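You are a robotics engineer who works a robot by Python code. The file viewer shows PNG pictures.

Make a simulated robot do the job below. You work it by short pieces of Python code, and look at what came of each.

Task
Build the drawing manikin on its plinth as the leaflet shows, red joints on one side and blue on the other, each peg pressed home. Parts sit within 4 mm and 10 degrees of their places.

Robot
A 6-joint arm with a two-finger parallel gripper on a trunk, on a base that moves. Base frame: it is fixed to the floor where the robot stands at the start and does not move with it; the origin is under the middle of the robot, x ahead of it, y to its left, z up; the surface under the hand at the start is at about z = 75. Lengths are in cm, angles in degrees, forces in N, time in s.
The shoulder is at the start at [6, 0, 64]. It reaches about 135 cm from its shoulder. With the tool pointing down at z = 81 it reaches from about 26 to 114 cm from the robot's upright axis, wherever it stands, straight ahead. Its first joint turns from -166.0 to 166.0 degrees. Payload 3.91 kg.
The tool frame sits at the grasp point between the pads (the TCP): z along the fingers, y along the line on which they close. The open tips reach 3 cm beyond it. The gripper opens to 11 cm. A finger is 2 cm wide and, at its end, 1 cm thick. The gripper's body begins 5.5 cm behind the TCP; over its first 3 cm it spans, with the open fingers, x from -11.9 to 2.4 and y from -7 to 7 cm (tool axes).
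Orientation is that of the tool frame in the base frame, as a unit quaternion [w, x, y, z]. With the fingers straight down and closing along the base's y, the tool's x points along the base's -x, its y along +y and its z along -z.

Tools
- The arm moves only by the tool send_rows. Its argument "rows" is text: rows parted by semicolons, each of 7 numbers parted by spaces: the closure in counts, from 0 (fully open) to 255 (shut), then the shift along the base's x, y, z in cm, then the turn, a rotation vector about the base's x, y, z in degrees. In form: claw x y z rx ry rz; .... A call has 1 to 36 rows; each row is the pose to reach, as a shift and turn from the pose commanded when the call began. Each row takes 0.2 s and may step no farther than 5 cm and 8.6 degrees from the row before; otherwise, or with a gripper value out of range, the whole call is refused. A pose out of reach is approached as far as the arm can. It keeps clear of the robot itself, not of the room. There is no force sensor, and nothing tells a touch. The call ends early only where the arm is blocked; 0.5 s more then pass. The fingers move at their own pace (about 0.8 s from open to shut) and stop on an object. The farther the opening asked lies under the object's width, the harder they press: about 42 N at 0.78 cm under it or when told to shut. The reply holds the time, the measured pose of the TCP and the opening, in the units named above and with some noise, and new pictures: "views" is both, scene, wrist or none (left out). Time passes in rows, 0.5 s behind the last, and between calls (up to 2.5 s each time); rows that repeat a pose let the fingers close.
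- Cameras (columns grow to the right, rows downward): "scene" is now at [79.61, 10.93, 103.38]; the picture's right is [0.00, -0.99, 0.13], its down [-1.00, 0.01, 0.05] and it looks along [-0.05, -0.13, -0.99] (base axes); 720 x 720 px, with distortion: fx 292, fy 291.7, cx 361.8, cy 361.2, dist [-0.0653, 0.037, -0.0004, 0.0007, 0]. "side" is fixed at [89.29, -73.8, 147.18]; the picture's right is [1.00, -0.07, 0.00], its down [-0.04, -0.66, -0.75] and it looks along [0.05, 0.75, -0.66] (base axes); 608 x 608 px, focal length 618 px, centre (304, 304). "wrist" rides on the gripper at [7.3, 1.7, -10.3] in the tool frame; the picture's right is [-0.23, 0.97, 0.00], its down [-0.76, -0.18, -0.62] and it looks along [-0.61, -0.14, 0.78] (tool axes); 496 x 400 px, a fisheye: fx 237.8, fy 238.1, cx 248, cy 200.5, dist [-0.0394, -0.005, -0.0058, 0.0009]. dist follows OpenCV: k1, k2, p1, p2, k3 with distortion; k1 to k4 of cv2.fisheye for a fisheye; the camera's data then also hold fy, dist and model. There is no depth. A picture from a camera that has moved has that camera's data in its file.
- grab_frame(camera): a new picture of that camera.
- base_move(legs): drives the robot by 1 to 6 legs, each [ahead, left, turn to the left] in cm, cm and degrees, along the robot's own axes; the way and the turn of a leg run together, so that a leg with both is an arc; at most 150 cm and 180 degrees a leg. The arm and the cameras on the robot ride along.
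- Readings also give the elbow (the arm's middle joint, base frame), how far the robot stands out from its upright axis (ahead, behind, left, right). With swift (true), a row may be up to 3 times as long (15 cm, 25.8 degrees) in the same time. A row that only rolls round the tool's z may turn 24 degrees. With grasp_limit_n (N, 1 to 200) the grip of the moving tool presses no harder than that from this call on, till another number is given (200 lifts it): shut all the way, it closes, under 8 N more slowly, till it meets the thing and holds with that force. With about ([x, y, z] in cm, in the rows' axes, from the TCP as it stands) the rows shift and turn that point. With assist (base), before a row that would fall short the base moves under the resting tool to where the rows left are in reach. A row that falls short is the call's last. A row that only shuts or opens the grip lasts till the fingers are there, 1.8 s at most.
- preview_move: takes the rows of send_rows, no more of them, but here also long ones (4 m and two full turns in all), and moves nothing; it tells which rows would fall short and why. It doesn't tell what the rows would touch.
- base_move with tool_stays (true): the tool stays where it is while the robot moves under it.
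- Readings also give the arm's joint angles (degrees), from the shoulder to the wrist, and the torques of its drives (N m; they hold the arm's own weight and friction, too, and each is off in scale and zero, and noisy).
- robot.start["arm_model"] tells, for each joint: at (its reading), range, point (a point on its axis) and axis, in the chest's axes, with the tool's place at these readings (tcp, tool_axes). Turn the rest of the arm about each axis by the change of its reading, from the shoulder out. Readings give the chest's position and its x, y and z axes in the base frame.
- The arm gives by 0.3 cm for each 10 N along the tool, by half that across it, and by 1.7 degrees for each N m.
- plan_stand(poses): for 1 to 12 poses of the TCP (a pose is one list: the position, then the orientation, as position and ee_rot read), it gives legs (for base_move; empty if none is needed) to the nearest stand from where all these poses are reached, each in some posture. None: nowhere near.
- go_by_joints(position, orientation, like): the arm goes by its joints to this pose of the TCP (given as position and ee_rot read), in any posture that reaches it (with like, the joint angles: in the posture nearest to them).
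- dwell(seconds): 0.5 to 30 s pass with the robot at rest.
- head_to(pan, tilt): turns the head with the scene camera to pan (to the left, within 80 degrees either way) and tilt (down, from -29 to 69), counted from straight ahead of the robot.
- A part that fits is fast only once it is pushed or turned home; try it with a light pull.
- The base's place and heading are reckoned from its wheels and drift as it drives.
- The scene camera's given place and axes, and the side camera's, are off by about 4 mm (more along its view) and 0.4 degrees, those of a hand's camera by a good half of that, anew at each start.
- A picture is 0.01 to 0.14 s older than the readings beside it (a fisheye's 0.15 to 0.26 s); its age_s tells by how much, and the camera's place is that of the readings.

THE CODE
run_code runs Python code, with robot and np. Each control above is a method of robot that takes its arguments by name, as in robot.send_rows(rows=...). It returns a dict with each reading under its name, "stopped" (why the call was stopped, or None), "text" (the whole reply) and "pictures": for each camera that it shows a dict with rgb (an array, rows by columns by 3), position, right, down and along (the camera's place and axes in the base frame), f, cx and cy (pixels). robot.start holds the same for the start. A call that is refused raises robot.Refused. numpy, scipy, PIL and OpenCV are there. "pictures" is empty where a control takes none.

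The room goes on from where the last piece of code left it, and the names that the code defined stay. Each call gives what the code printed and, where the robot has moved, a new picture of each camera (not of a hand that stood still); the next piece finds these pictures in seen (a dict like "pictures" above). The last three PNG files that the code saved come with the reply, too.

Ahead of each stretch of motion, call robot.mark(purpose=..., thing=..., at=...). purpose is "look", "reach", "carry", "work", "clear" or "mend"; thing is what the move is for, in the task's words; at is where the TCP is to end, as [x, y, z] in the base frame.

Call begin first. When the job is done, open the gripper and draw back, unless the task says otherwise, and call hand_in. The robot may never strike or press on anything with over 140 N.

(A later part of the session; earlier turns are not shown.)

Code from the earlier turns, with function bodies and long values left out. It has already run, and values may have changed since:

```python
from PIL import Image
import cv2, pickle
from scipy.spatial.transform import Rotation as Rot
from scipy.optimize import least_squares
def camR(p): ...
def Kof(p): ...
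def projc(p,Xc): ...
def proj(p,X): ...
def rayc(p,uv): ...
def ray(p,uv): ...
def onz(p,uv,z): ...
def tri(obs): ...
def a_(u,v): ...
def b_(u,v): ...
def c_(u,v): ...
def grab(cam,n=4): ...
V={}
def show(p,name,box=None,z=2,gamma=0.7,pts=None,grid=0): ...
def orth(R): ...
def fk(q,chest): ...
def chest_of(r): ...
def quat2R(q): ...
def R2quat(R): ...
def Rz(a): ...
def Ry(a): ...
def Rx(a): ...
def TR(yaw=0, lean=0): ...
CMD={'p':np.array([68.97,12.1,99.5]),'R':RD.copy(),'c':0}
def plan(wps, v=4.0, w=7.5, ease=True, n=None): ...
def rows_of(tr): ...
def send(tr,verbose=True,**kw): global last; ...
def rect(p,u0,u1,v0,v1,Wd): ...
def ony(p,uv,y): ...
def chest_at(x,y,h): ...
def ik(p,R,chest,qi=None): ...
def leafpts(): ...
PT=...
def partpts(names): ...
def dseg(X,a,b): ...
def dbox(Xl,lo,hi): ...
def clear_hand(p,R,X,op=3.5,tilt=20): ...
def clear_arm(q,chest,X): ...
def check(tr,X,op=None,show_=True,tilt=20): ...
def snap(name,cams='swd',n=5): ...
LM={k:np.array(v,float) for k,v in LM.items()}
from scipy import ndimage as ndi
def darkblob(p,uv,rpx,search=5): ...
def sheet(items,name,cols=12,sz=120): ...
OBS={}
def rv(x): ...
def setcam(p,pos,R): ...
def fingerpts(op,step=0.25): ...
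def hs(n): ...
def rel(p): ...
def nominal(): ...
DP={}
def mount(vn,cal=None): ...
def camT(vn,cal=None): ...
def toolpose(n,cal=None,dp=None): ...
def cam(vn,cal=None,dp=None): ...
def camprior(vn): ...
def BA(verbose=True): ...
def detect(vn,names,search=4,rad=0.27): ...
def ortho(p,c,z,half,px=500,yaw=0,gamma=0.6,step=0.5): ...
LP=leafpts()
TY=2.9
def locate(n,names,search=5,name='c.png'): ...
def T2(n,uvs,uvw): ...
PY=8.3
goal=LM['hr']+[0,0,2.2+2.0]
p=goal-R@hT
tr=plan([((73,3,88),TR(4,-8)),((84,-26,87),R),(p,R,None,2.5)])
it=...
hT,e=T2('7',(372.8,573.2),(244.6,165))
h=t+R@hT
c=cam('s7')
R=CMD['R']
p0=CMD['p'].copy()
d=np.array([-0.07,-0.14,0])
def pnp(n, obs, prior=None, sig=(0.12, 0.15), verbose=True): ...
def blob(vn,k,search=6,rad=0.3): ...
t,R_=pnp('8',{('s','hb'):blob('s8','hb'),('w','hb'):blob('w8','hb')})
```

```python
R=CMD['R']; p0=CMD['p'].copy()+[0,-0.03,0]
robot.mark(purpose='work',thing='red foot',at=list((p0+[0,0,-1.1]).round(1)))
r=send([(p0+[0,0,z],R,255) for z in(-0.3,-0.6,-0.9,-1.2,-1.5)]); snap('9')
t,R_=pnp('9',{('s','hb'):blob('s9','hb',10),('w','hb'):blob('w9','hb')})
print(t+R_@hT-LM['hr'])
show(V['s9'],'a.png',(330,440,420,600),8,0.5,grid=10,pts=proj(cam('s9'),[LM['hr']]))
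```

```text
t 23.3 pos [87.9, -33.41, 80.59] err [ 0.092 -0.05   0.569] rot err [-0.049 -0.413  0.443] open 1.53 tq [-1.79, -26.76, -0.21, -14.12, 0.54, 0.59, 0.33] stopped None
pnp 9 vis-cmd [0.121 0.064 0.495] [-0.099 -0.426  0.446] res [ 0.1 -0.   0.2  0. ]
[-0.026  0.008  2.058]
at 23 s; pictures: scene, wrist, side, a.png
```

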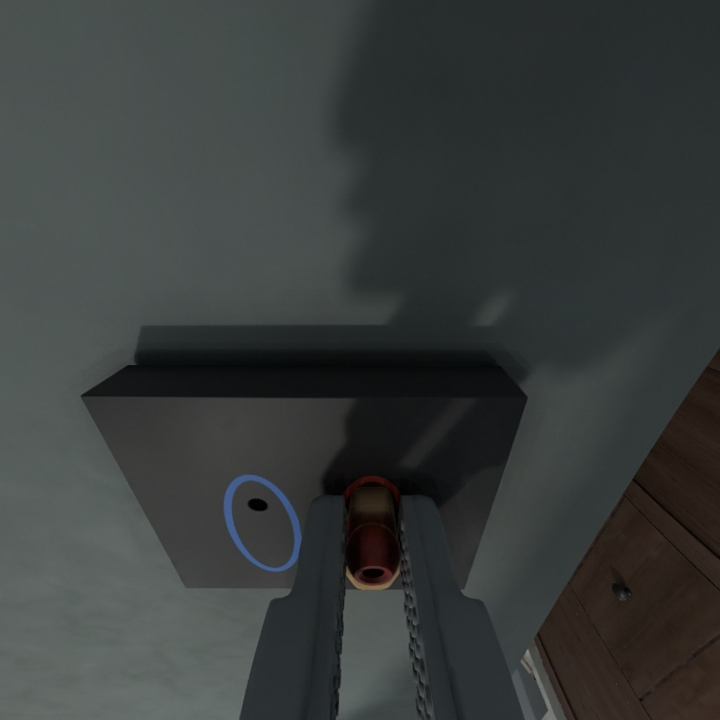

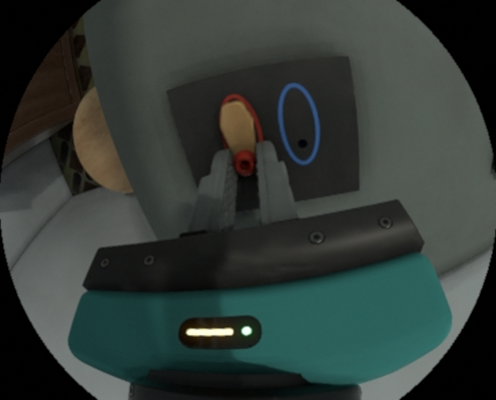

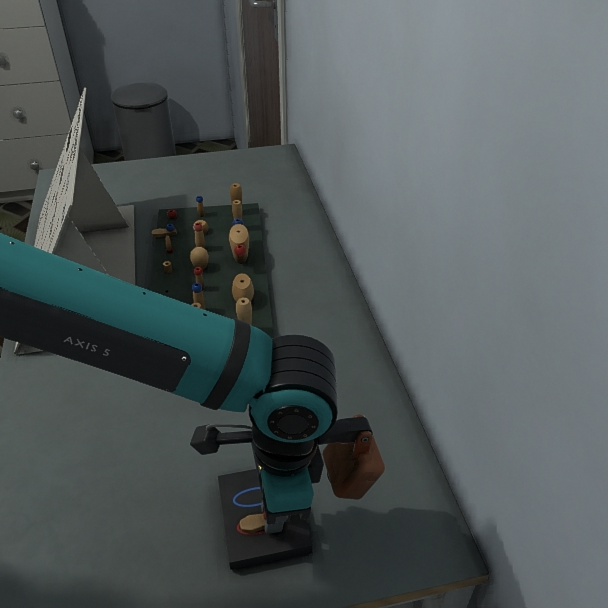

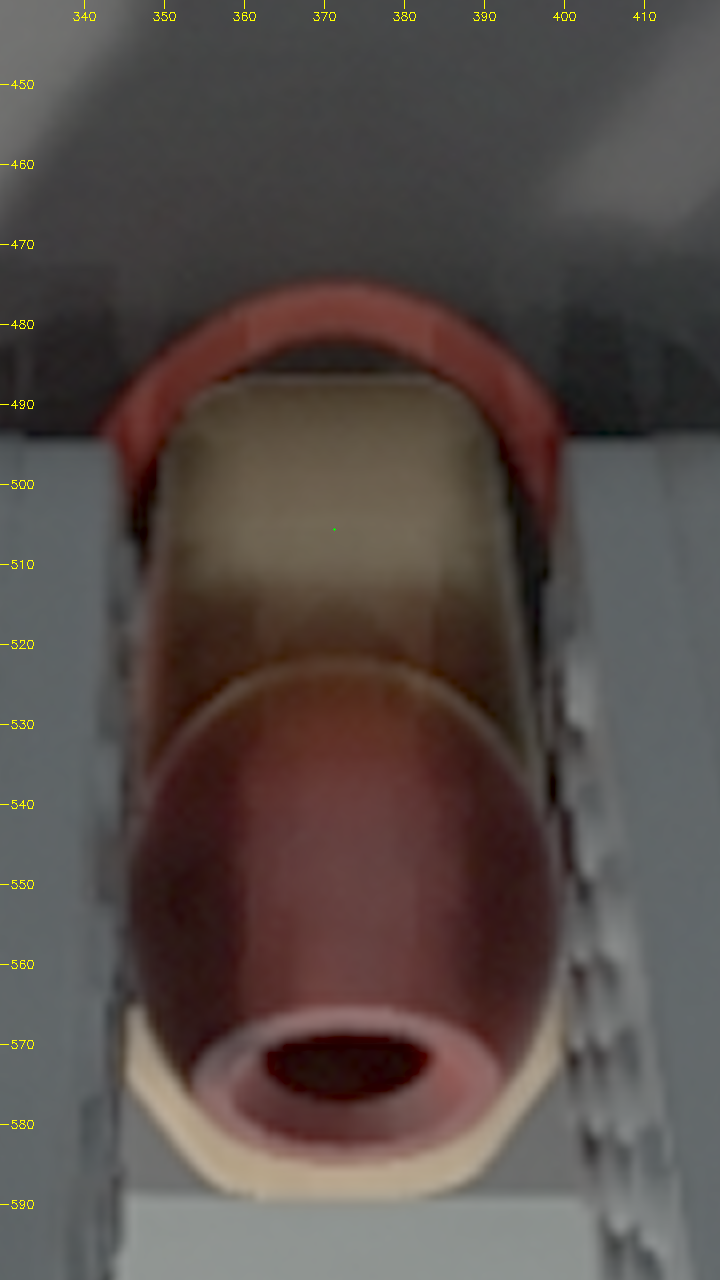

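```python
R=CMD['R']; p0=CMD['p'].copy()
r=send([(p0+[0,0,-0.35],R,255)]); snap('10','sw')
t,R_=pnp('10',{('s','hb'):blob('s10','hb',10),('w','hb'):blob('w10','hb')}); print(t+R_@hT-LM['hr'],blob('s9','hb',10),blob('s10','hb',10))
r=send([(p0+[0,0,0.25],R,255),(p0+[0,0,0.65],R,255)]); snap('11')
t,R_=pnp('11',{('s','hb'):blob('s11','hb',10),('w','hb'):blob('w11','hb')}); print(t+R_@hT-LM['hr'],blob('s11','hb',10),blob('w11','hb'),blob('w10','hb'))
Image.fromarray(np.hstack([show(V[k],None,(200,545,400,620),3.5,0.6) for k in('d9','d11')])).save('b.png')
print(blob('d9','hb',2),blob('d11','hb',2))
Image.fromarray(np.hstack([show(V[k],None,(330,460,420,600),6,0.5,grid=10) for k in('s10','s11')])).save('a.png')
```

```text
t 23.6 pos [87.91, -33.41, 80.59] err [ 0.102 -0.05   0.919] rot err [-0.057 -0.299  0.443] open 1.53 tq [-2.22, -21.3, 0.01, -10.61, 0.71, -0.17, 0.33] stopped None
pnp 10 vis-cmd [0.119 0.067 0.838] [-0.085 -0.338  0.457] res [ 0.1 -0.   0.2  0. ]
[-0.03   0.012  2.052] [257.34  504.372] [257.396 504.349]
t 24.3 pos [87.91, -33.41, 80.59] err [ 0.102 -0.05  -0.081] rot err [-0.049 -0.299  0.557] open 1.53 tq [-2.23, -34.98, -0.14, -20.59, 0.57, 0.35, 0.32] stopped None
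pnp 11 vis-cmd [ 0.12   0.068 -0.165] [-0.065 -0.303  0.506] res [ 0.1 -0.   0.2  0. ]
[-0.029  0.013  2.05 ] [257.423 504.296] [302.037 143.345] [302.043 143.291]
[263.44  496.783] [263.514 496.562]
at 24 s; pictures: scene, wrist, side, b.png, a.png
```

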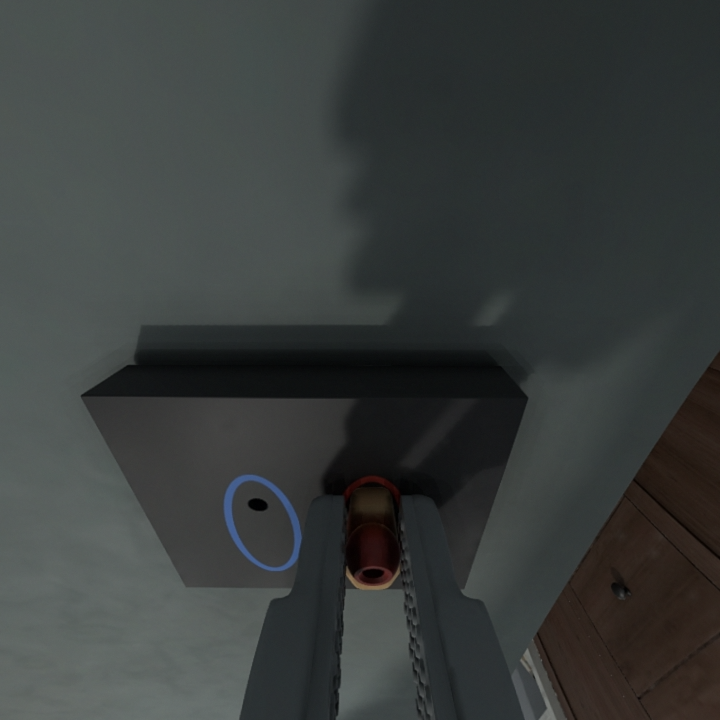

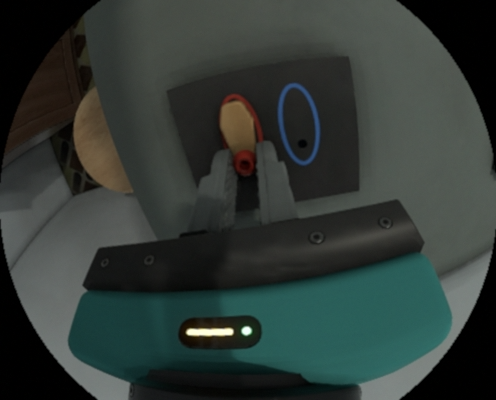

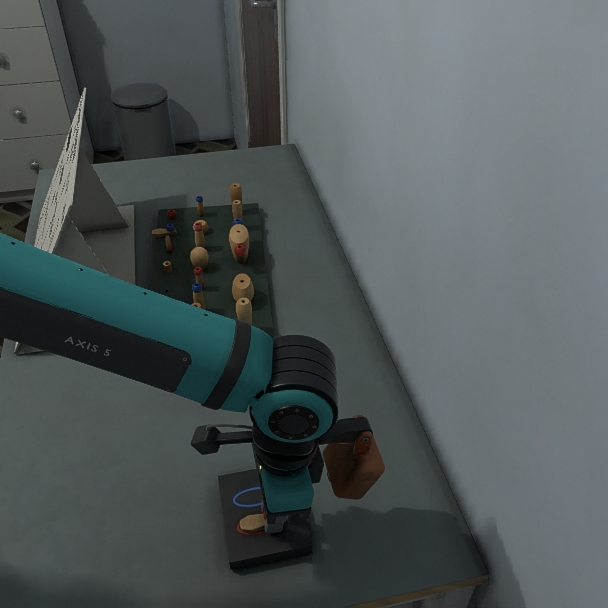

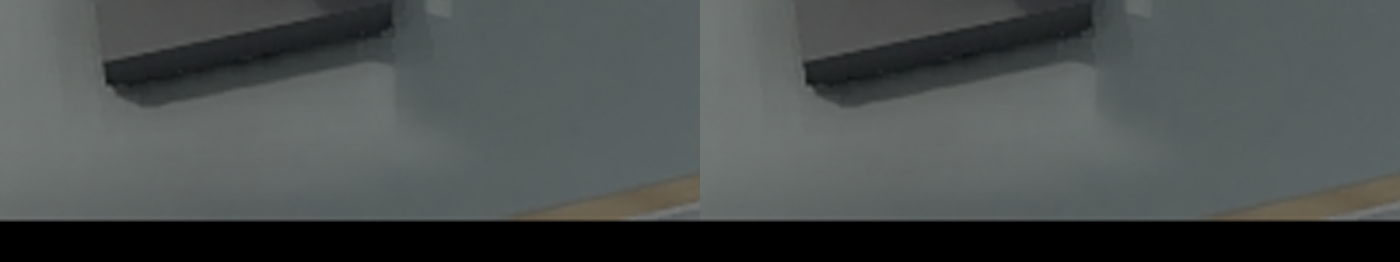

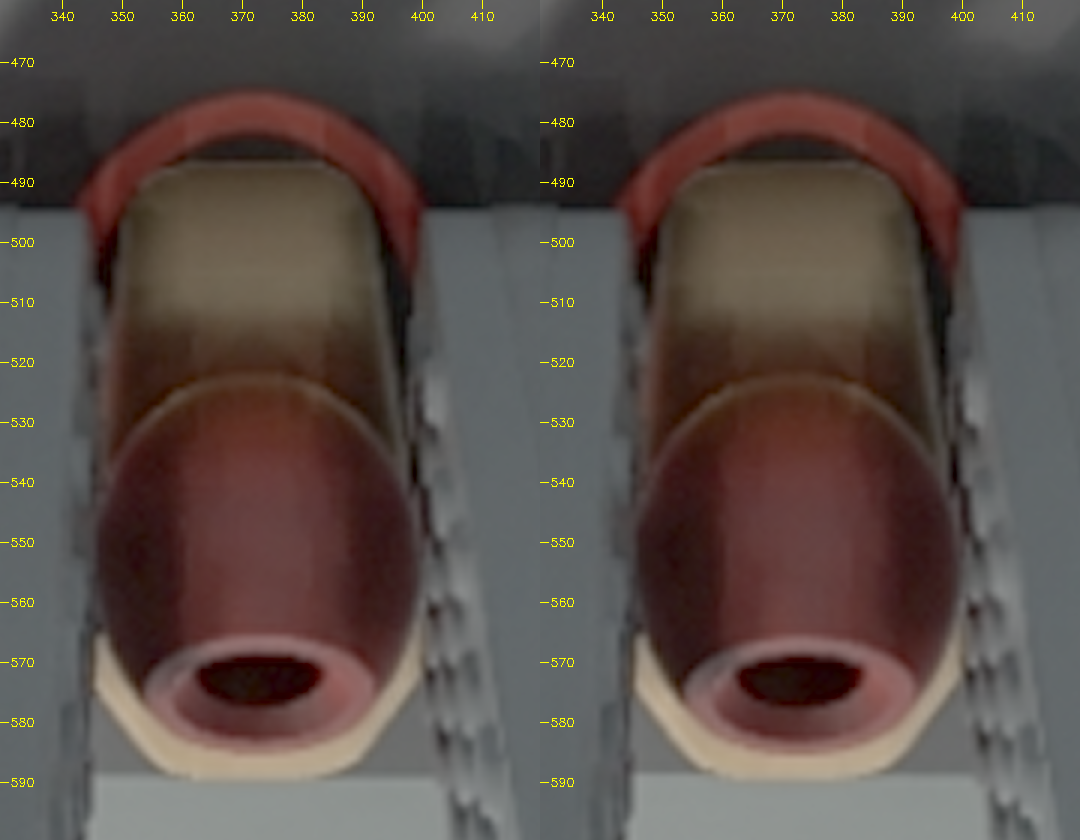

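```python
DONE=['redfoot']
def rest(ex=()): return partpts([k for k in PT if k not in DONE and k not in ex])
for k in PT:
    if k in LM: PT[k]=(LM[k][0],LM[k][1],LM[k][2]+0.1,PT[k][3])
TRc=LM['TR'].copy(); TLc=LM['TL'].copy(); LP=leafpts()
def cl(op): return 255*(1-op/11.05)
for lean in(-3,-5,-7):
    R=TR(TY,lean); ball=LM['bluefoot']-[0,0,0.55]; p=ball-R@[0.3,0,2.05]
    tr=[(p+[0.15,0,z],R,188) for z in(6,4,2,0)]; print(lean,p)
    check(tr,LP); check(tr,rest(['bluefoot']))
```

```text
-3 [69.697 30.609 79.869]
rows 4 {'fore': 2.0, 'wrist': 6.9, 'body': 9.4, 'neck': 9.0, 'wcam': 3.0, 'scam': 17.0, 'brk': 12.5, 'fing': 8.4} q end [-51.  18.   0.  97.   3.  67.  48.] j6 max 73.0 j7 48.0 48.0
rows 4 {'fore': 17.8, 'wrist': 14.2, 'body': 3.5, 'neck': 8.1, 'wcam': 10.9, 'scam': 1.6, 'brk': 7.6, 'fing': 2.3} q end [-51.  18.   0.  97.   3.  67.  48.] j6 max 73.0 j7 48.0 48.0
-5 [69.767 30.613 79.853]
rows 4 {'fore': 2.2, 'wrist': 7.8, 'body': 9.7, 'neck': 9.6, 'wcam': 3.5, 'scam': 17.1, 'brk': 13.0, 'fing': 8.4} q end [-51.  18.   0.  97.   4.  69.  47.] j6 max 74.0 j7 47.0 47.0
rows 4 {'fore': 17.5, 'wrist': 14.0, 'body': 3.2, 'neck': 7.9, 'wcam': 10.7, 'scam': 1.3, 'brk': 7.2, 'fing': 2.3} q end [-51.  18.   0.  97.   4.  69.  47.] j6 max 74.0 j7 47.0 47.0
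-7 [69.837 30.616 79.835]
rows 4 {'fore': 2.5, 'wrist': 8.6, 'body': 9.9, 'neck': 10.2, 'wcam': 4.0, 'scam': 17.2, 'brk': 13.6, 'fing': 8.4} q end [-51.  19.   0.  96.   6.  70.  46.] j6 max 76.0 j7 46.0 46.0
rows 4 {'fore': 17.2, 'wrist': 13.8, 'body': 3.0, 'neck': 7.7, 'wcam': 10.5, 'scam': 0.9, 'brk': 6.7, 'fing': 2.3} q end [-51.  19.   0.  96.   6.  70.  46.] j6 max 76.0 j7 46.0 46.0
at 24 s; pictures: none, as the robot has not moved
```

```python
def release(op,up=3,dz=-0.15):
    R=CMD['R']; p=CMD['p']+[0,0,dz]; c=cl(op)
    return [(p,R,c),(p,R,c),(p+[0,0,up*0.3],R,c),(p+[0,0,up],R,c)]
def chain(first,wps,**kw):
    old=dict(CMD); CMD['p'],CMD['R'],CMD['c']=first[-1]
    try: tr=plan(wps,**kw)
    finally: CMD.update(old)
    return first+tr
def purpose_send(parts,**kw):
    for (purpose,thing),tr in parts:
        robot.mark(purpose=purpose,thing=thing,at=[float(x) for x in tr[-1][0].round(1)]); r=send(tr,**kw)
    return r
R=TR(TY,-3); p=LM['bluefoot']-[0,0,0.55]-R@[0.3,0,2.05]-[0.08,-0.08,0.13]
rl=release(2.7,3)
tr=chain(rl,[((83,-22,88),TR(7,-7)),((73.5,12,88),TR(4,-4)),(p+[1.0,-1.5,6],R),(p+[0.1,0,2.6],R,cl(2.9),2.5),(p,R,None,1.6)])
check(tr,LP); check(tr,rest(['bluefoot']))
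r=purpose_send([(('clear','red foot'),tr[:4]),(('reach','blue foot'),tr[4:])]); snap('12')
def tview(n,Xw=None,half=(60,35),z=(6,10),name='a.png',Xt=None,extra=None):
    t,R=toolpose(n); Xt=(np.array(Xw)-t)@R if Xt is None else np.array(Xt); o=[]
    for c,h in zip('sw',half):
        uv=proj(camT(c+n),Xt); m=uv.mean(0); o.append(cv2.resize(show(V[c+n],None,(round(m[0])-h,round(m[1])-h,round(m[0])+h,round(m[1])+h),750/(2*h),0.55,pts=uv,grid=10),(750,750)))
    Image.fromarray(np.hstack(o)).save(name)
def tblob(n,Xt,search=7,rad=0.27):
    uv=[]
    for c in 'sw':
        p=camT(c+n); Xc=(Xt-p['position'])@camR(p); uv.append(darkblob(p,proj(p,Xt)[0],rad*p['f']/(Xc[2] if c!='w' else np.linalg.norm(Xc)),search if c=='s' else search*0.6))
    X,e=T2(n,*uv); print('hole in hand',X,e,np.round(uv,1).tolist()); return X,uv
t,R=toolpose('12'); hT,uv=tblob('12',(LM['bluefoot']-t)@R); tview('12',Xt=hT)
```

```text
rows 25 {'fore': 1.8, 'wrist': 6.7, 'body': 9.1, 'neck': 9.1, 'wcam': 3.5, 'scam': 16.7, 'brk': 12.9, 'fing': 8.2} q end [-52.  18.   0.  97.   3.  67.  48.] j6 max 77.0 j7 -13.0 48.0
rows 25 {'fore': 17.8, 'wrist': 14.1, 'body': 3.5, 'neck': 8.1, 'wcam': 10.9, 'scam': 1.8, 'brk': 7.5, 'fing': 2.1} q end [-52.  18.   0.  97.   3.  67.  48.] j6 max 77.0 j7 -13.0 48.0
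t 25.6 pos [87.74, -33.36, 83.63] err [-0.068 -0.     0.109] rot err [ 0.253 -0.162  0.076] open 2.63 tq [-1.14, -31.23, -0.09, -19.62, -0.14, 0.09, 0.38] stopped None
t 31.0 pos [69.71, 30.73, 79.89] err [0.093 0.041 0.151] rot err [-0.148 -0.137  0.086] open 2.87 tq [-0.77, -40.02, 0.03, -19.68, -0.04, -0.14, 0.34] stopped None
hole in hand [ 0.181 -0.093  1.347] [2.7, 1.2] [[374.4, 574.7], [242.3, 169.6]]
at 31 s; pictures: scene, wrist, side, a.png
```

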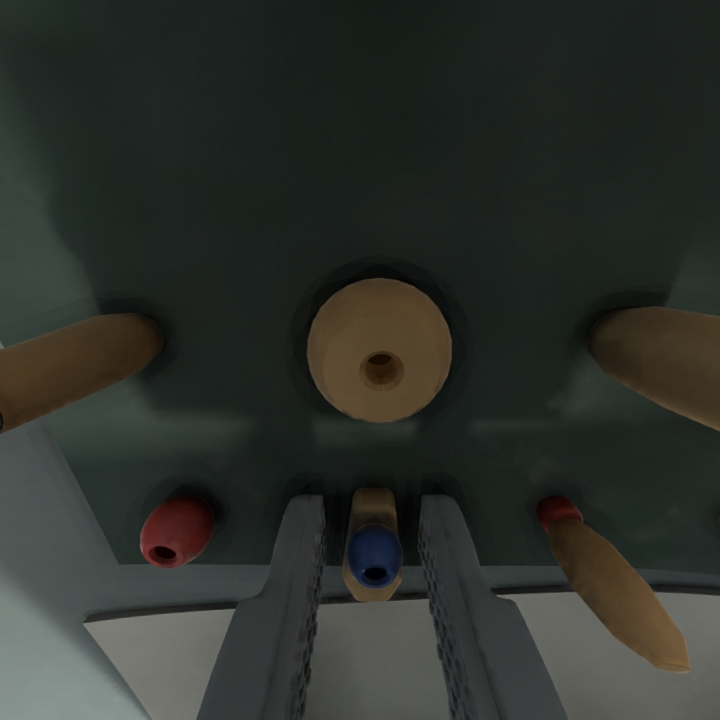

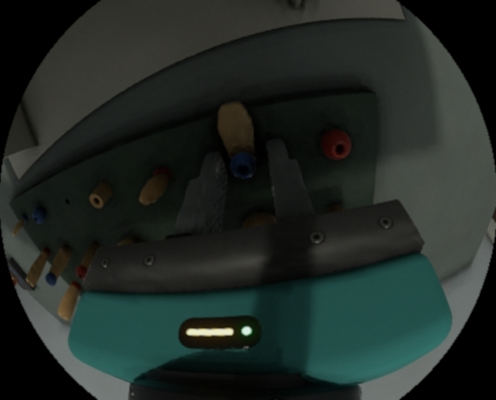

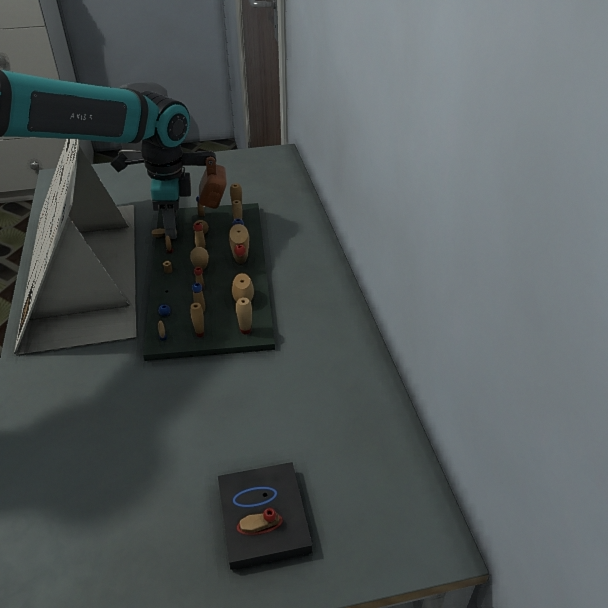

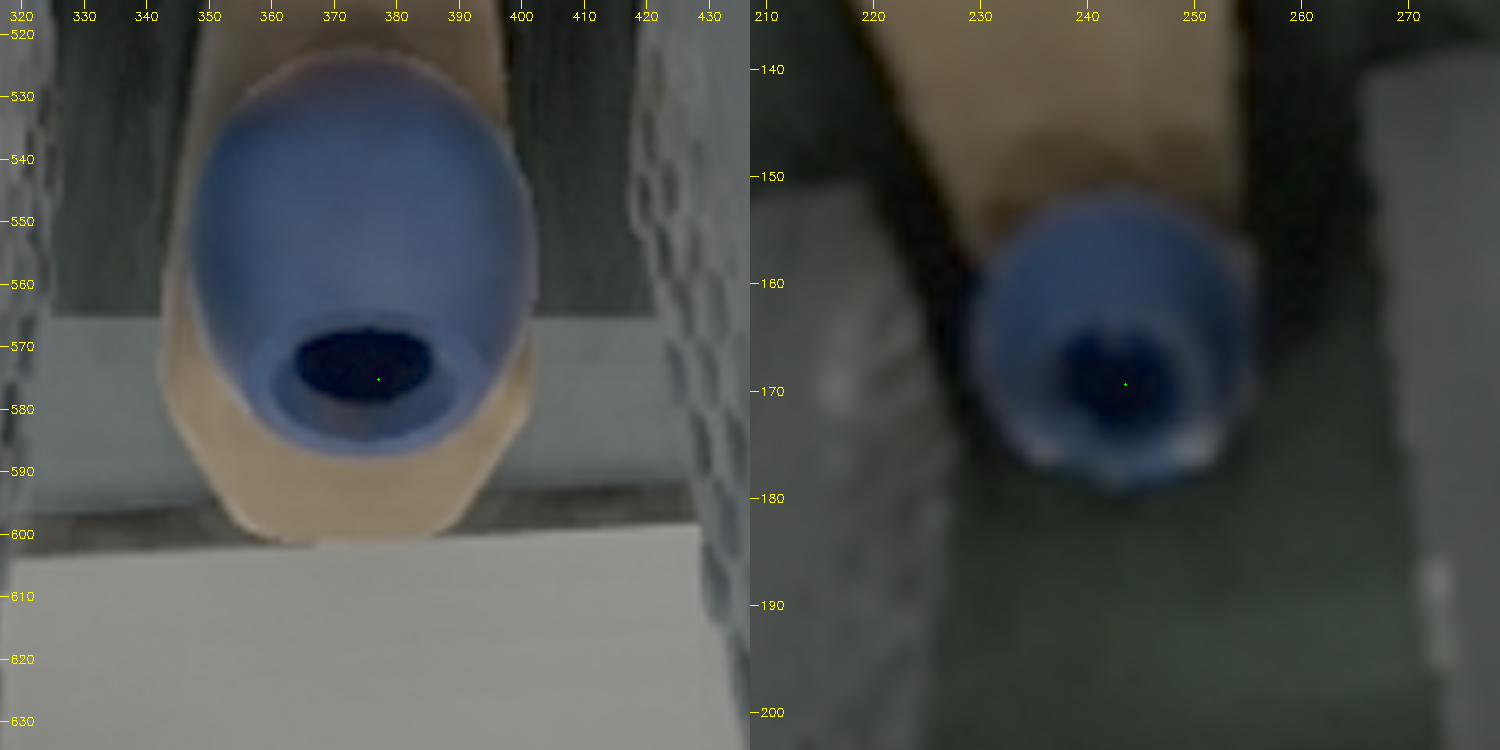

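```python
def grip(dt=(0,0,0),dz=0,ups=(0.35,1.0,2.2,4.2)):
    R=CMD['R']; p=CMD['p']+R@np.array(dt,float)+[0,0,dz]
    g=[(p,R,min(255,CMD['c']+12)),(p,R,255),(p,R,255),(p,R,255),(p,R,255)]
    return g,[(p+[0,0,z],R,255) for z in ups]
g,up=grip((0,-0.07,0))
PY=8.5; R=TR(PY,-3); hT=np.array([0.2,0,1.42]); p=LM['hb']+[0,0,2.05+1.7]-R@hT-[0.15,0.03,0.05]
tr=chain(up,[((72,26,87.5),None),((75,2,88),TR(5,-3)),(p+[-1.5,3.5,3.5],R),(p,R,None,2)])
check(tr,LP); check(tr,rest(['bluefoot']))
r=purpose_send([(('reach','blue foot'),g),(('carry','blue foot'),tr)]); snap('13')
show(V['s13'],'a.png',(300,420,520,610),6,0.6,grid=20,pts=proj(cam('s13'),[LM['hr']+[0,0,2.05],LM['hb']]))
show(V['w13'],'b.png',(150,70,300,200),8,0.6,grid=20,pts=proj(cam('w13'),[LM['hr']+[0,0,2.05],LM['hb']]))
```

```text
rows 23 {'fore': 2.0, 'wrist': 6.7, 'body': 9.2, 'neck': 8.9, 'wcam': 3.6, 'scam': 16.8, 'brk': 12.6, 'fing': 8.7} q end [  2.   7.   0. 109.  -1.  67. -10.] j6 max 74.0 j7 -10.0 48.0
rows 23 {'fore': 18.1, 'wrist': 14.4, 'body': 3.8, 'neck': 8.4, 'wcam': 11.2, 'scam': 1.9, 'brk': 7.9, 'fing': 2.1} q end [  2.   7.   0. 109.  -1.  67. -10.] j6 max 74.0 j7 -10.0 48.0
t 32.6 pos [69.63, 30.72, 79.75] err [0.01  0.101 0.011] rot err [ 0.302  0.104 -0.041] open 1.57 tq [-0.79, -39.28, -0.03, -19.09, -0.11, 0.02, 0.32] stopped None
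t 38.1 pos [86.99, -29.82, 82.25] err [ 0.04  -0.216  0.158] rot err [ 0.351 -0.101  0.21 ] open 1.57 tq [-1.31, -28.6, -0.05, -20.16, 0.07, -0.21, 0.37] stopped None
at 38 s; pictures: scene, wrist, side, a.png, b.png
```

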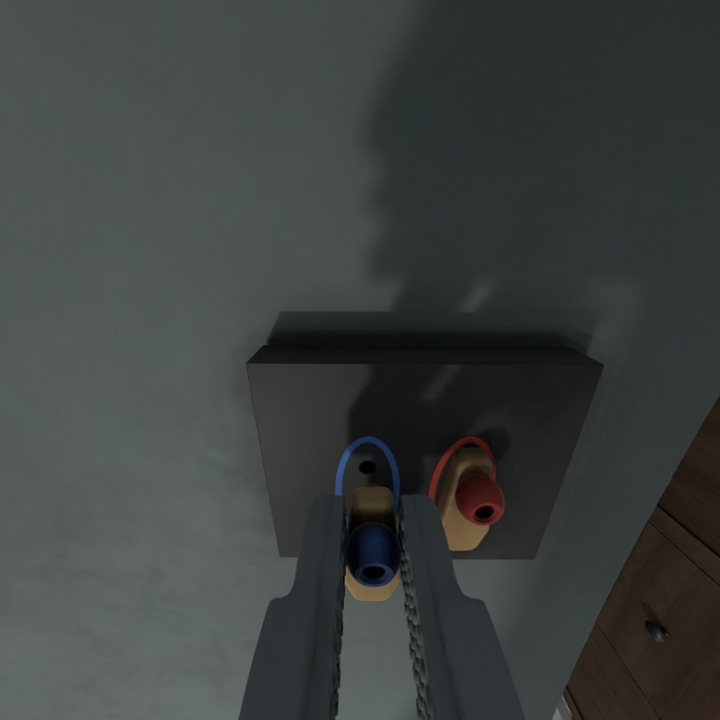

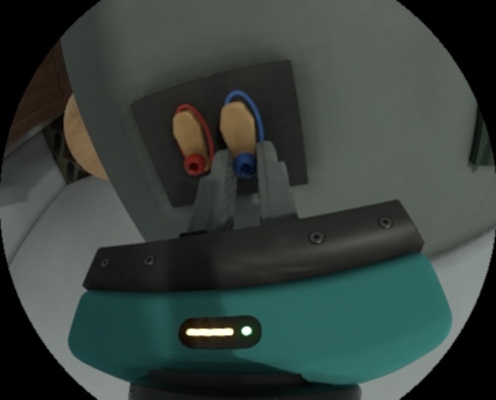

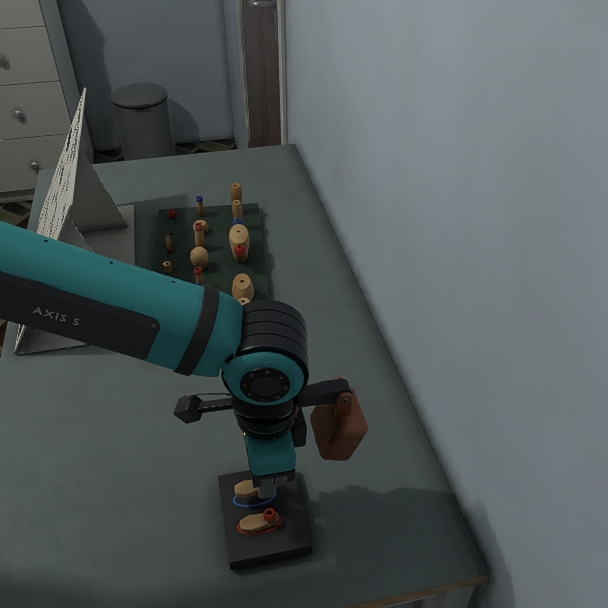

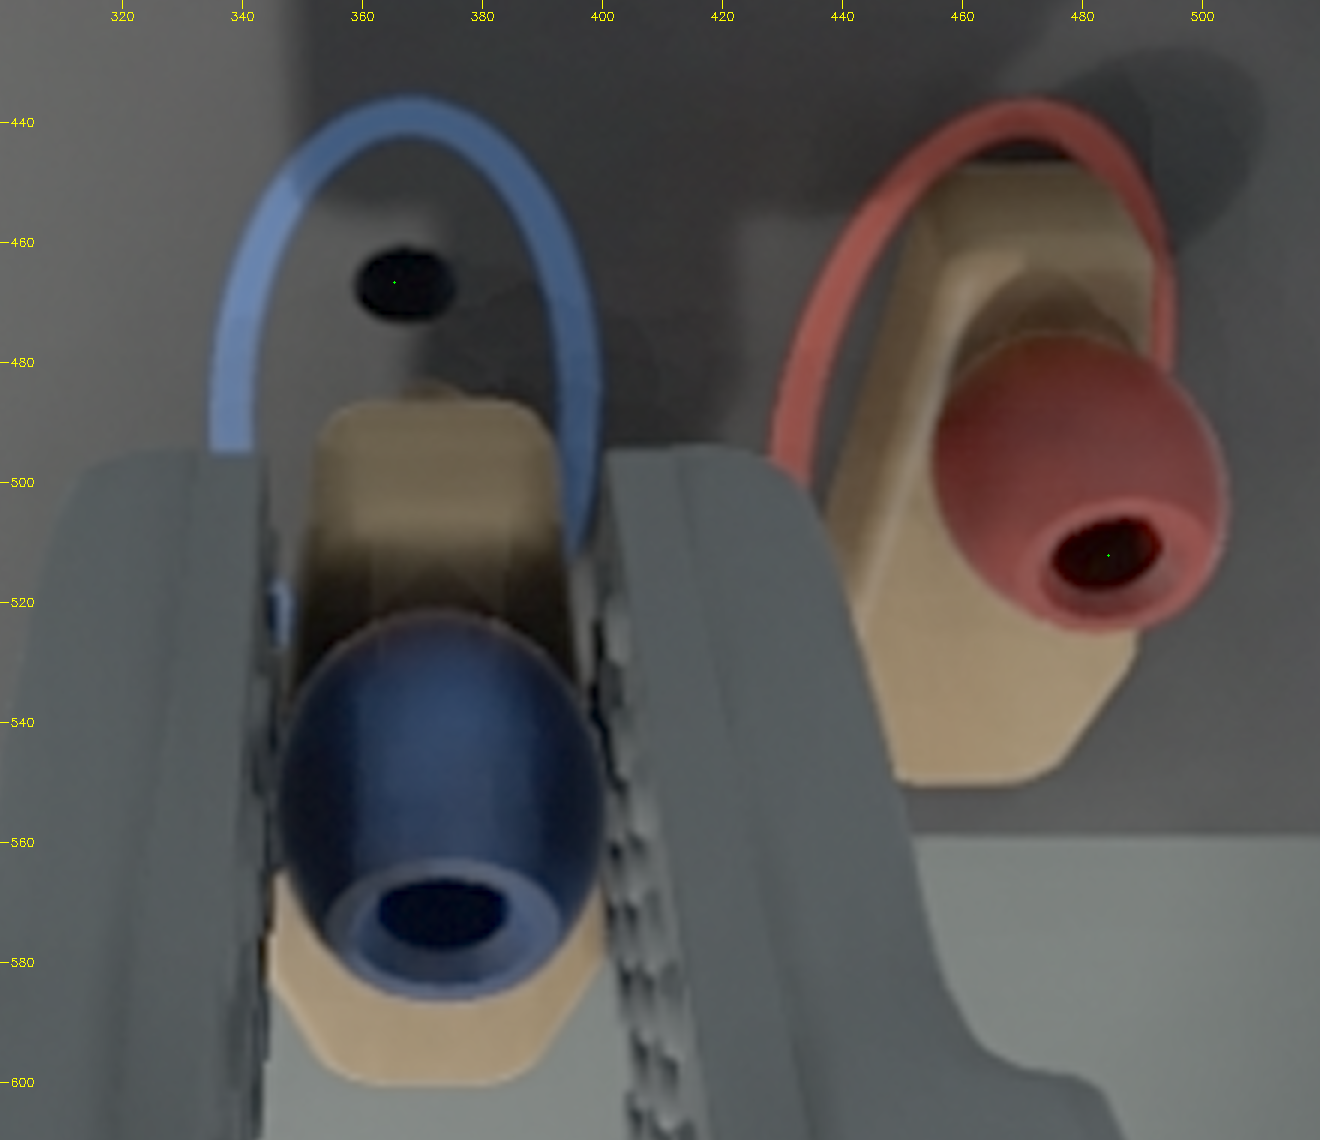

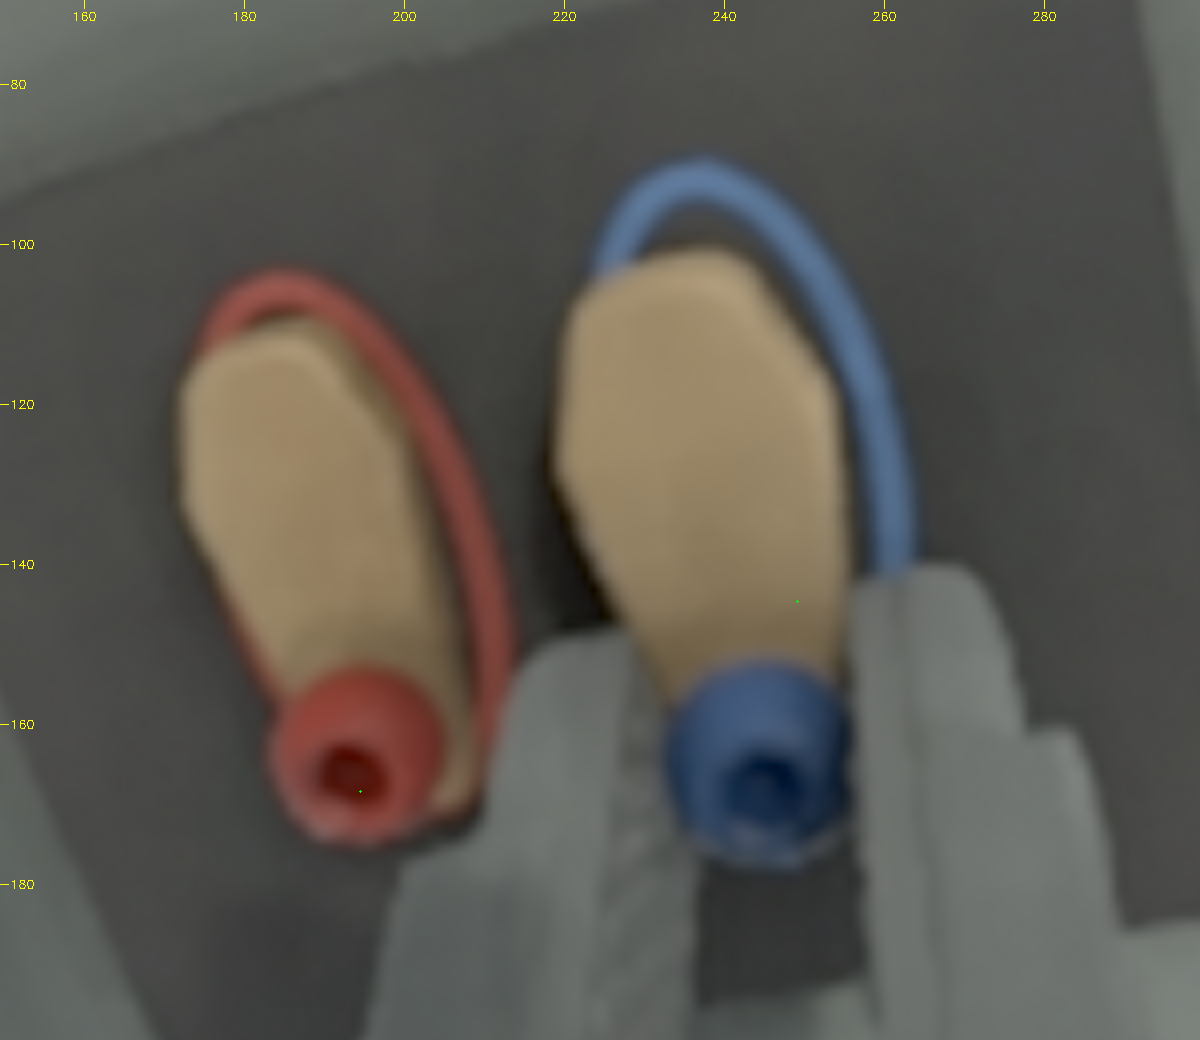

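```python
def sample(img,uv):
    uv=np.asarray(uv,np.float32); sh=uv.shape[:-1]; u=uv.reshape(-1,2)
    return np.stack([ndi.map_coordinates(img[...,k],[u[:,1],u[:,0]],order=1,mode='nearest') for k in range(img.shape[2])],-1).reshape(*sh,-1)
def edges(img,uv,nr,L=3,mode='any',sg=0.6):
    s=np.arange(-L-2,L+2.01,0.25); pr=sample(img,uv[:,None,:]+s[None,:,None]*nr[:,None,:])
    g=ndi.gaussian_filter1d(pr,sg/0.25,axis=1,order=1)/0.25
    m=np.linalg.norm(g,axis=2) if mode=='any' else g.mean(2)*(1 if mode=='up' else -1)
    mm=m*(np.abs(s)<=L); i=np.clip(mm.argmax(1),1,len(s)-2); k=np.arange(len(uv)); a,b,c=m[k,i-1],m[k,i],m[k,i+1]
    off=s[i]+0.25*np.clip(0.5*(a-c)/np.minimum(a-2*b+c,-1e-6),-1,1)
    return off,b*(np.abs(s[i])<L-0.2)
def normals(p,X,Tn):
    uv=proj(p,X); t=proj(p,X+0.01*Tn)-uv; t/=np.linalg.norm(t,axis=1)[:,None]; return uv,np.c_[t[:,1],-t[:,0]]
def plinth_pts():
    C=[LM[k] for k in('pA','pB','pC','pD')]; X=[];Tn=[]
    for i in range(4):
        a,b=C[i],C[(i+1)%4]
        for u in np.linspace(0.05,0.95,25): X.append(a+(b-a)*u); Tn.append((b-a)/np.linalg.norm(b-a))
    return np.array(X),np.array(Tn)
def pnp(n,obs={},sig=(.12,.15),verbose=True,plinth=True,name=None):
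    pr=np.mean([np.zeros(6),camprior('w'+n)],0); d=DP.get(n,pr); X,Tn=plinth_pts(); E={}
    for L in((5,2.5,1.5) if plinth else (0,)):
        for c in('sw' if plinth else ''):
            p=cam(c+n,None,{n:d}); uv,nr=normals(p,X,Tn); off,m=edges(p['rgb'],uv,nr,L*(1 if c=='s' else 0.7)+0.3); H,Wd=p['rgb'].shape[:2]
            # only edges whose side face is turned away from the camera are clean outlines
            out=np.cross([0,0,1.],Tn); out*=np.sign(((X-X.mean(0))*out).sum(1))[:,None]
            ok=(m>5)&(uv.min(1)>5)&(uv[:,0]<Wd-5)&(uv[:,1]<H-5)&(((p['position']-X)*out).sum(1)<0)
            E[c]=(X[ok],(uv+off[:,None]*nr)[ok],nr[ok])
        def f(d):
            return np.concatenate([(proj(cam(c+n,None,{n:d}),LM[k])[0]-uv)/0.3 for (c,k),uv in obs.items()]+[((proj(cam(c+n,None,{n:d}),a)-b)*nn).sum(1)/0.7 for c,(a,b,nn) in E.items() if len(a)]+[(d-pr)/np.repeat(sig,3)])
        s=least_squares(f,d,loss='cauchy',f_scale=1.5); d=s.x
    DP[n]=d; t,R=toolpose(n); c=V['s'+n]['cmd']; k=2*len(obs)
    if verbose: print('pnp',n,'vis-cmd',t-c['p'],np.degrees(Rot.from_matrix(R@c['R'].T).as_rotvec()),'res',(s.fun[:k]*0.3).round(1),'edges',{c:len(e[0]) for c,e in E.items()},np.median(np.abs(s.fun[k:-6]*0.7)).round(2) if plinth else '')
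    return t,R
t,R=pnp('13',{('s','hb'):np.array([367.1,467.0])})
print('red ankle',tri([(cam('s13'),(484,511.8)),(cam('w13'),(193.7,166.2)),]),LM['hr'])
hT,e=T2('13',(373.4,571.8),(245.2,167.5)); h=t+R@hT; print(hT,e,'ankle-hole',h-LM['hb'])
for L in(2.8,2.9,3.0): print(L,onz(cam('s13'),(371.8,483.5),h[2]-L)[0]-h)
print('toe',onz(cam('w13'),[(218.6,127),(253.5,118),(221,107),(243,102)],h[2]-1.35)-h)
for n in('7','8','9','11'): 
    t_,R_=pnp(n,{('s','hb'):blob('s'+n,'hb',10),('w','hb'):blob('w'+n,'hb')})
```

```text
pnp 13 vis-cmd [ 0.108 -0.131  0.188] [ 0.168 -0.257  0.142] res [-0.4  0.9] edges {'s': 60, 'w': 61} 0.18
red ankle (array([ 87.361, -33.374,  78.977]), [0.2, 0.1]) [ 87.404 -33.38   77.002]
[0.216 0.008 1.46 ] [0.3, 0.1] ankle-hole [-0.054 -0.152  3.847]
2.8 [ 0.333  0.022 -2.8  ]
2.9 [ 0.234  0.004 -2.9  ]
3.0 [ 0.134 -0.015 -3.   ]
toe [[-2.188 -1.449 -1.35 ]
 [-2.588  0.672 -1.35 ]
 [-3.429 -1.164 -1.35 ]
 [-3.62   0.134 -1.35 ]]
pnp 7 vis-cmd [ 0.163 -0.157 -0.073] [ 1.168 -0.27   0.211] res [-2.3  0.5  0.  -0.1] edges {'s': 60, 'w': 57} 0.24
pnp 8 vis-cmd [0.167 0.052 0.072] [ 0.06  -0.184  0.221] res [-0.1  1.4  0.   0.3] edges {'s': 59, 'w': 65} 0.18
pnp 9 vis-cmd [0.132 0.08  0.475] [-0.302 -0.31   0.296] res [-0.   1.1  0.2 -0.1] edges {'s': 66, 'w': 78} 0.21
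pnp 11 vis-cmd [ 0.137  0.078 -0.184] [-0.236 -0.162  0.372] res [-0.1  1.   0.2 -0.1] edges {'s': 66, 'w': 80} 0.2
at 38 s; pictures: none, as the robot has not moved
```

```python
def press(thing,dxy,dz,over=0.6,R=None,peg=0.85):
    R=CMD['R'] if R is None else R; p0=CMD['p']+np.r_[dxy,0]; free=dz-peg
    zs=[free*0.35,free*0.8]+list(np.linspace(free,dz+over,6))
    robot.mark(purpose='work',thing=thing,at=[float(x) for x in (p0-[0,0,dz]).round(1)])
    return send([(p0-[0,0,z],R,255) for z in zs])
def pull(over=0.6,up=0.25):
    R=CMD['R']; p0=CMD['p'].copy(); return send([(p0+[0,0,over*0.7],R,255),(p0+[0,0,over+up],R,255)])
r=press('blue foot',(0.08,0.16),1.8); snap('14')
LM['rank']=np.array([87.39,-33.375,79.02])
t,R=pnp('14',{('s','rank'):blob('s14','rank',8,0.27),('w','rank'):blob('w14','rank',5,0.27)}); print(t+R@hT-LM['hb'])
show(V['s14'],'a.png',(300,440,540,630),5,0.55,grid=20)
```

```text
t 40.1 pos [87.3, -29.63, 80.05] err [ 0.27  -0.186  0.358] rot err [ 0.351 -0.101  0.21 ] open 1.53 tq [-3.69, -23.81, -0.02, -10.84, 0.73, 0.85, 0.45] stopped None
pnp 14 vis-cmd [ 0.25  -0.05   0.473] [-0.164 -0.01   0.112] res [-0.1 -1.8 -0.6 -0.3] edges {'s': 62, 'w': 41} 0.3
[0.161 0.08  1.734]
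at 40 s; pictures: scene, wrist, side, a.png
```

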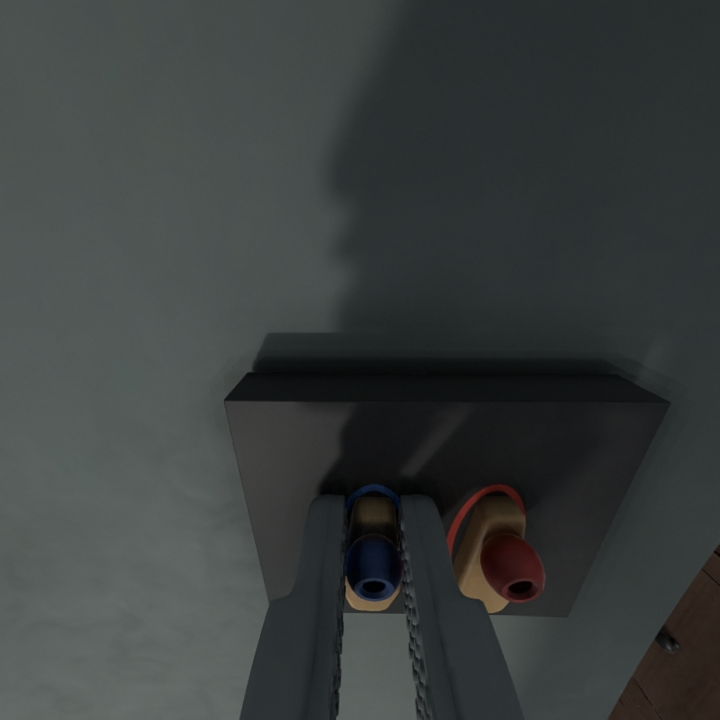

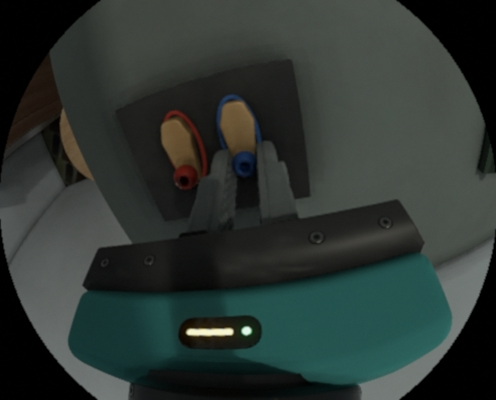

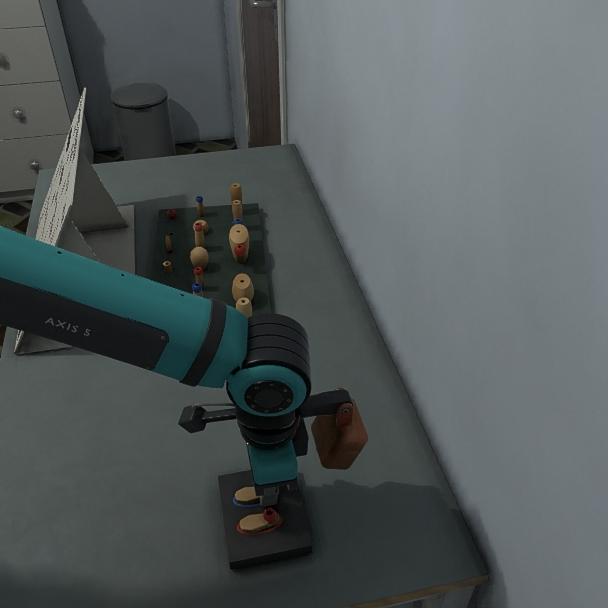

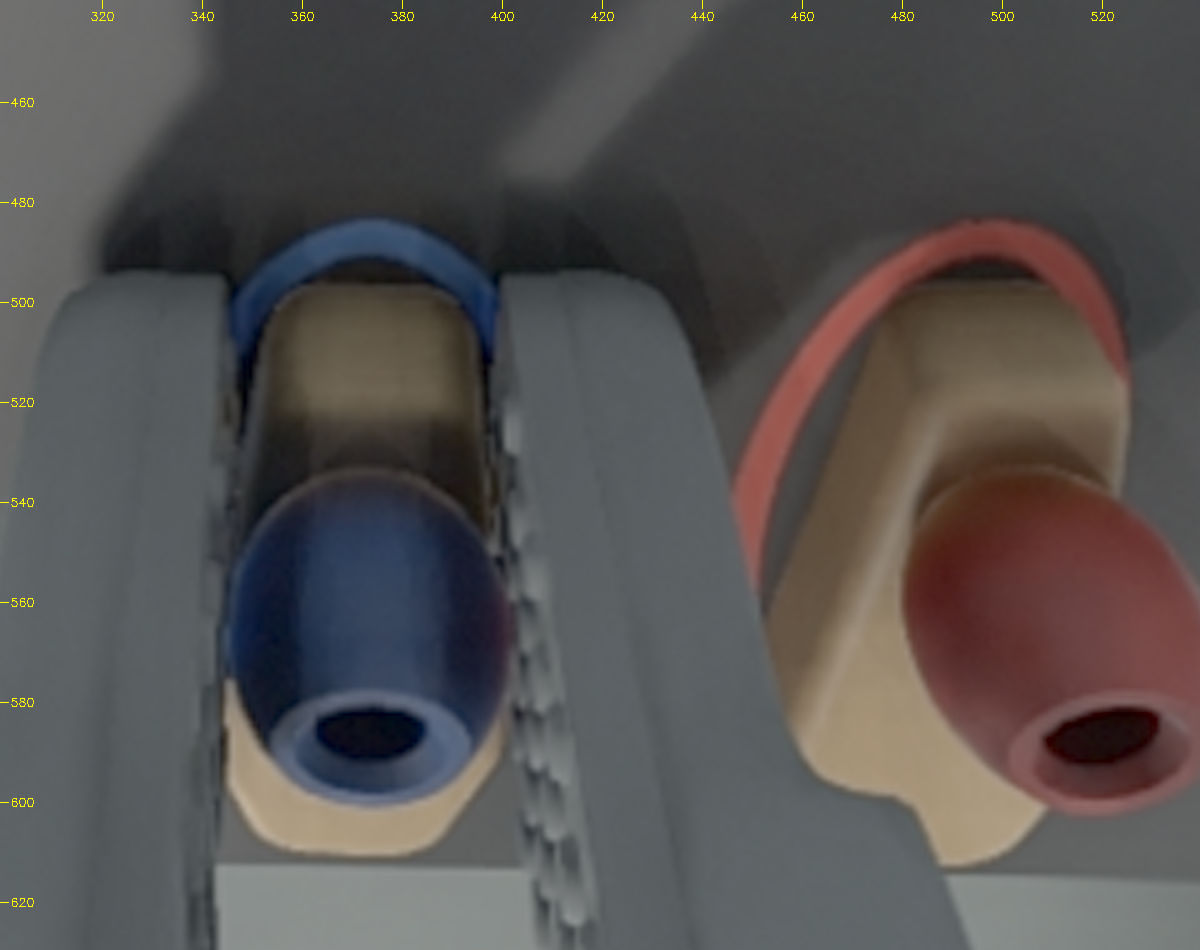

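```python
hT2,uv=tblob('14',np.array([0.35,0,1.15])); t,R=toolpose('14'); print(t+R@hT2-LM['hb'])
R=CMD['R']; p0=CMD['p']+[0.12,0,0]
r=send([(p0+[0,0,0.3],R,255),(p0+[0,0,0.68],R,255)]); snap('15')
hT3,uv=tblob('15',hT2)
for n in('14','15'): print(blob('s'+n,'rank',8,0.27),blob('w'+n,'rank',5,0.27))
show(V['s15'],'a.png',(300,440,540,630),5,0.55,grid=20)
```

```text
hole in hand [0.481 0.031 1.188] [0.1, 0.0] [[372.5, 589.0], [244.4, 166.0]]
[-0.089  0.066  2.019]
t 40.7 pos [87.3, -29.63, 80.05] err [ 0.15  -0.186 -0.322] rot err [ 0.468 -0.092  0.321] open 1.53 tq [-3.16, -33.18, -0.07, -20.9, 0.65, 0.05, 0.43] stopped None
hole in hand [0.311 0.171 1.112] [5.5, 2.5] [[372.6, 588.5], [249.9, 168.2]]
[521.491 589.644] [183.079 180.599]
[521.774 590.462] [182.336 181.016]
at 41 s; pictures: scene, wrist, side, a.png
```

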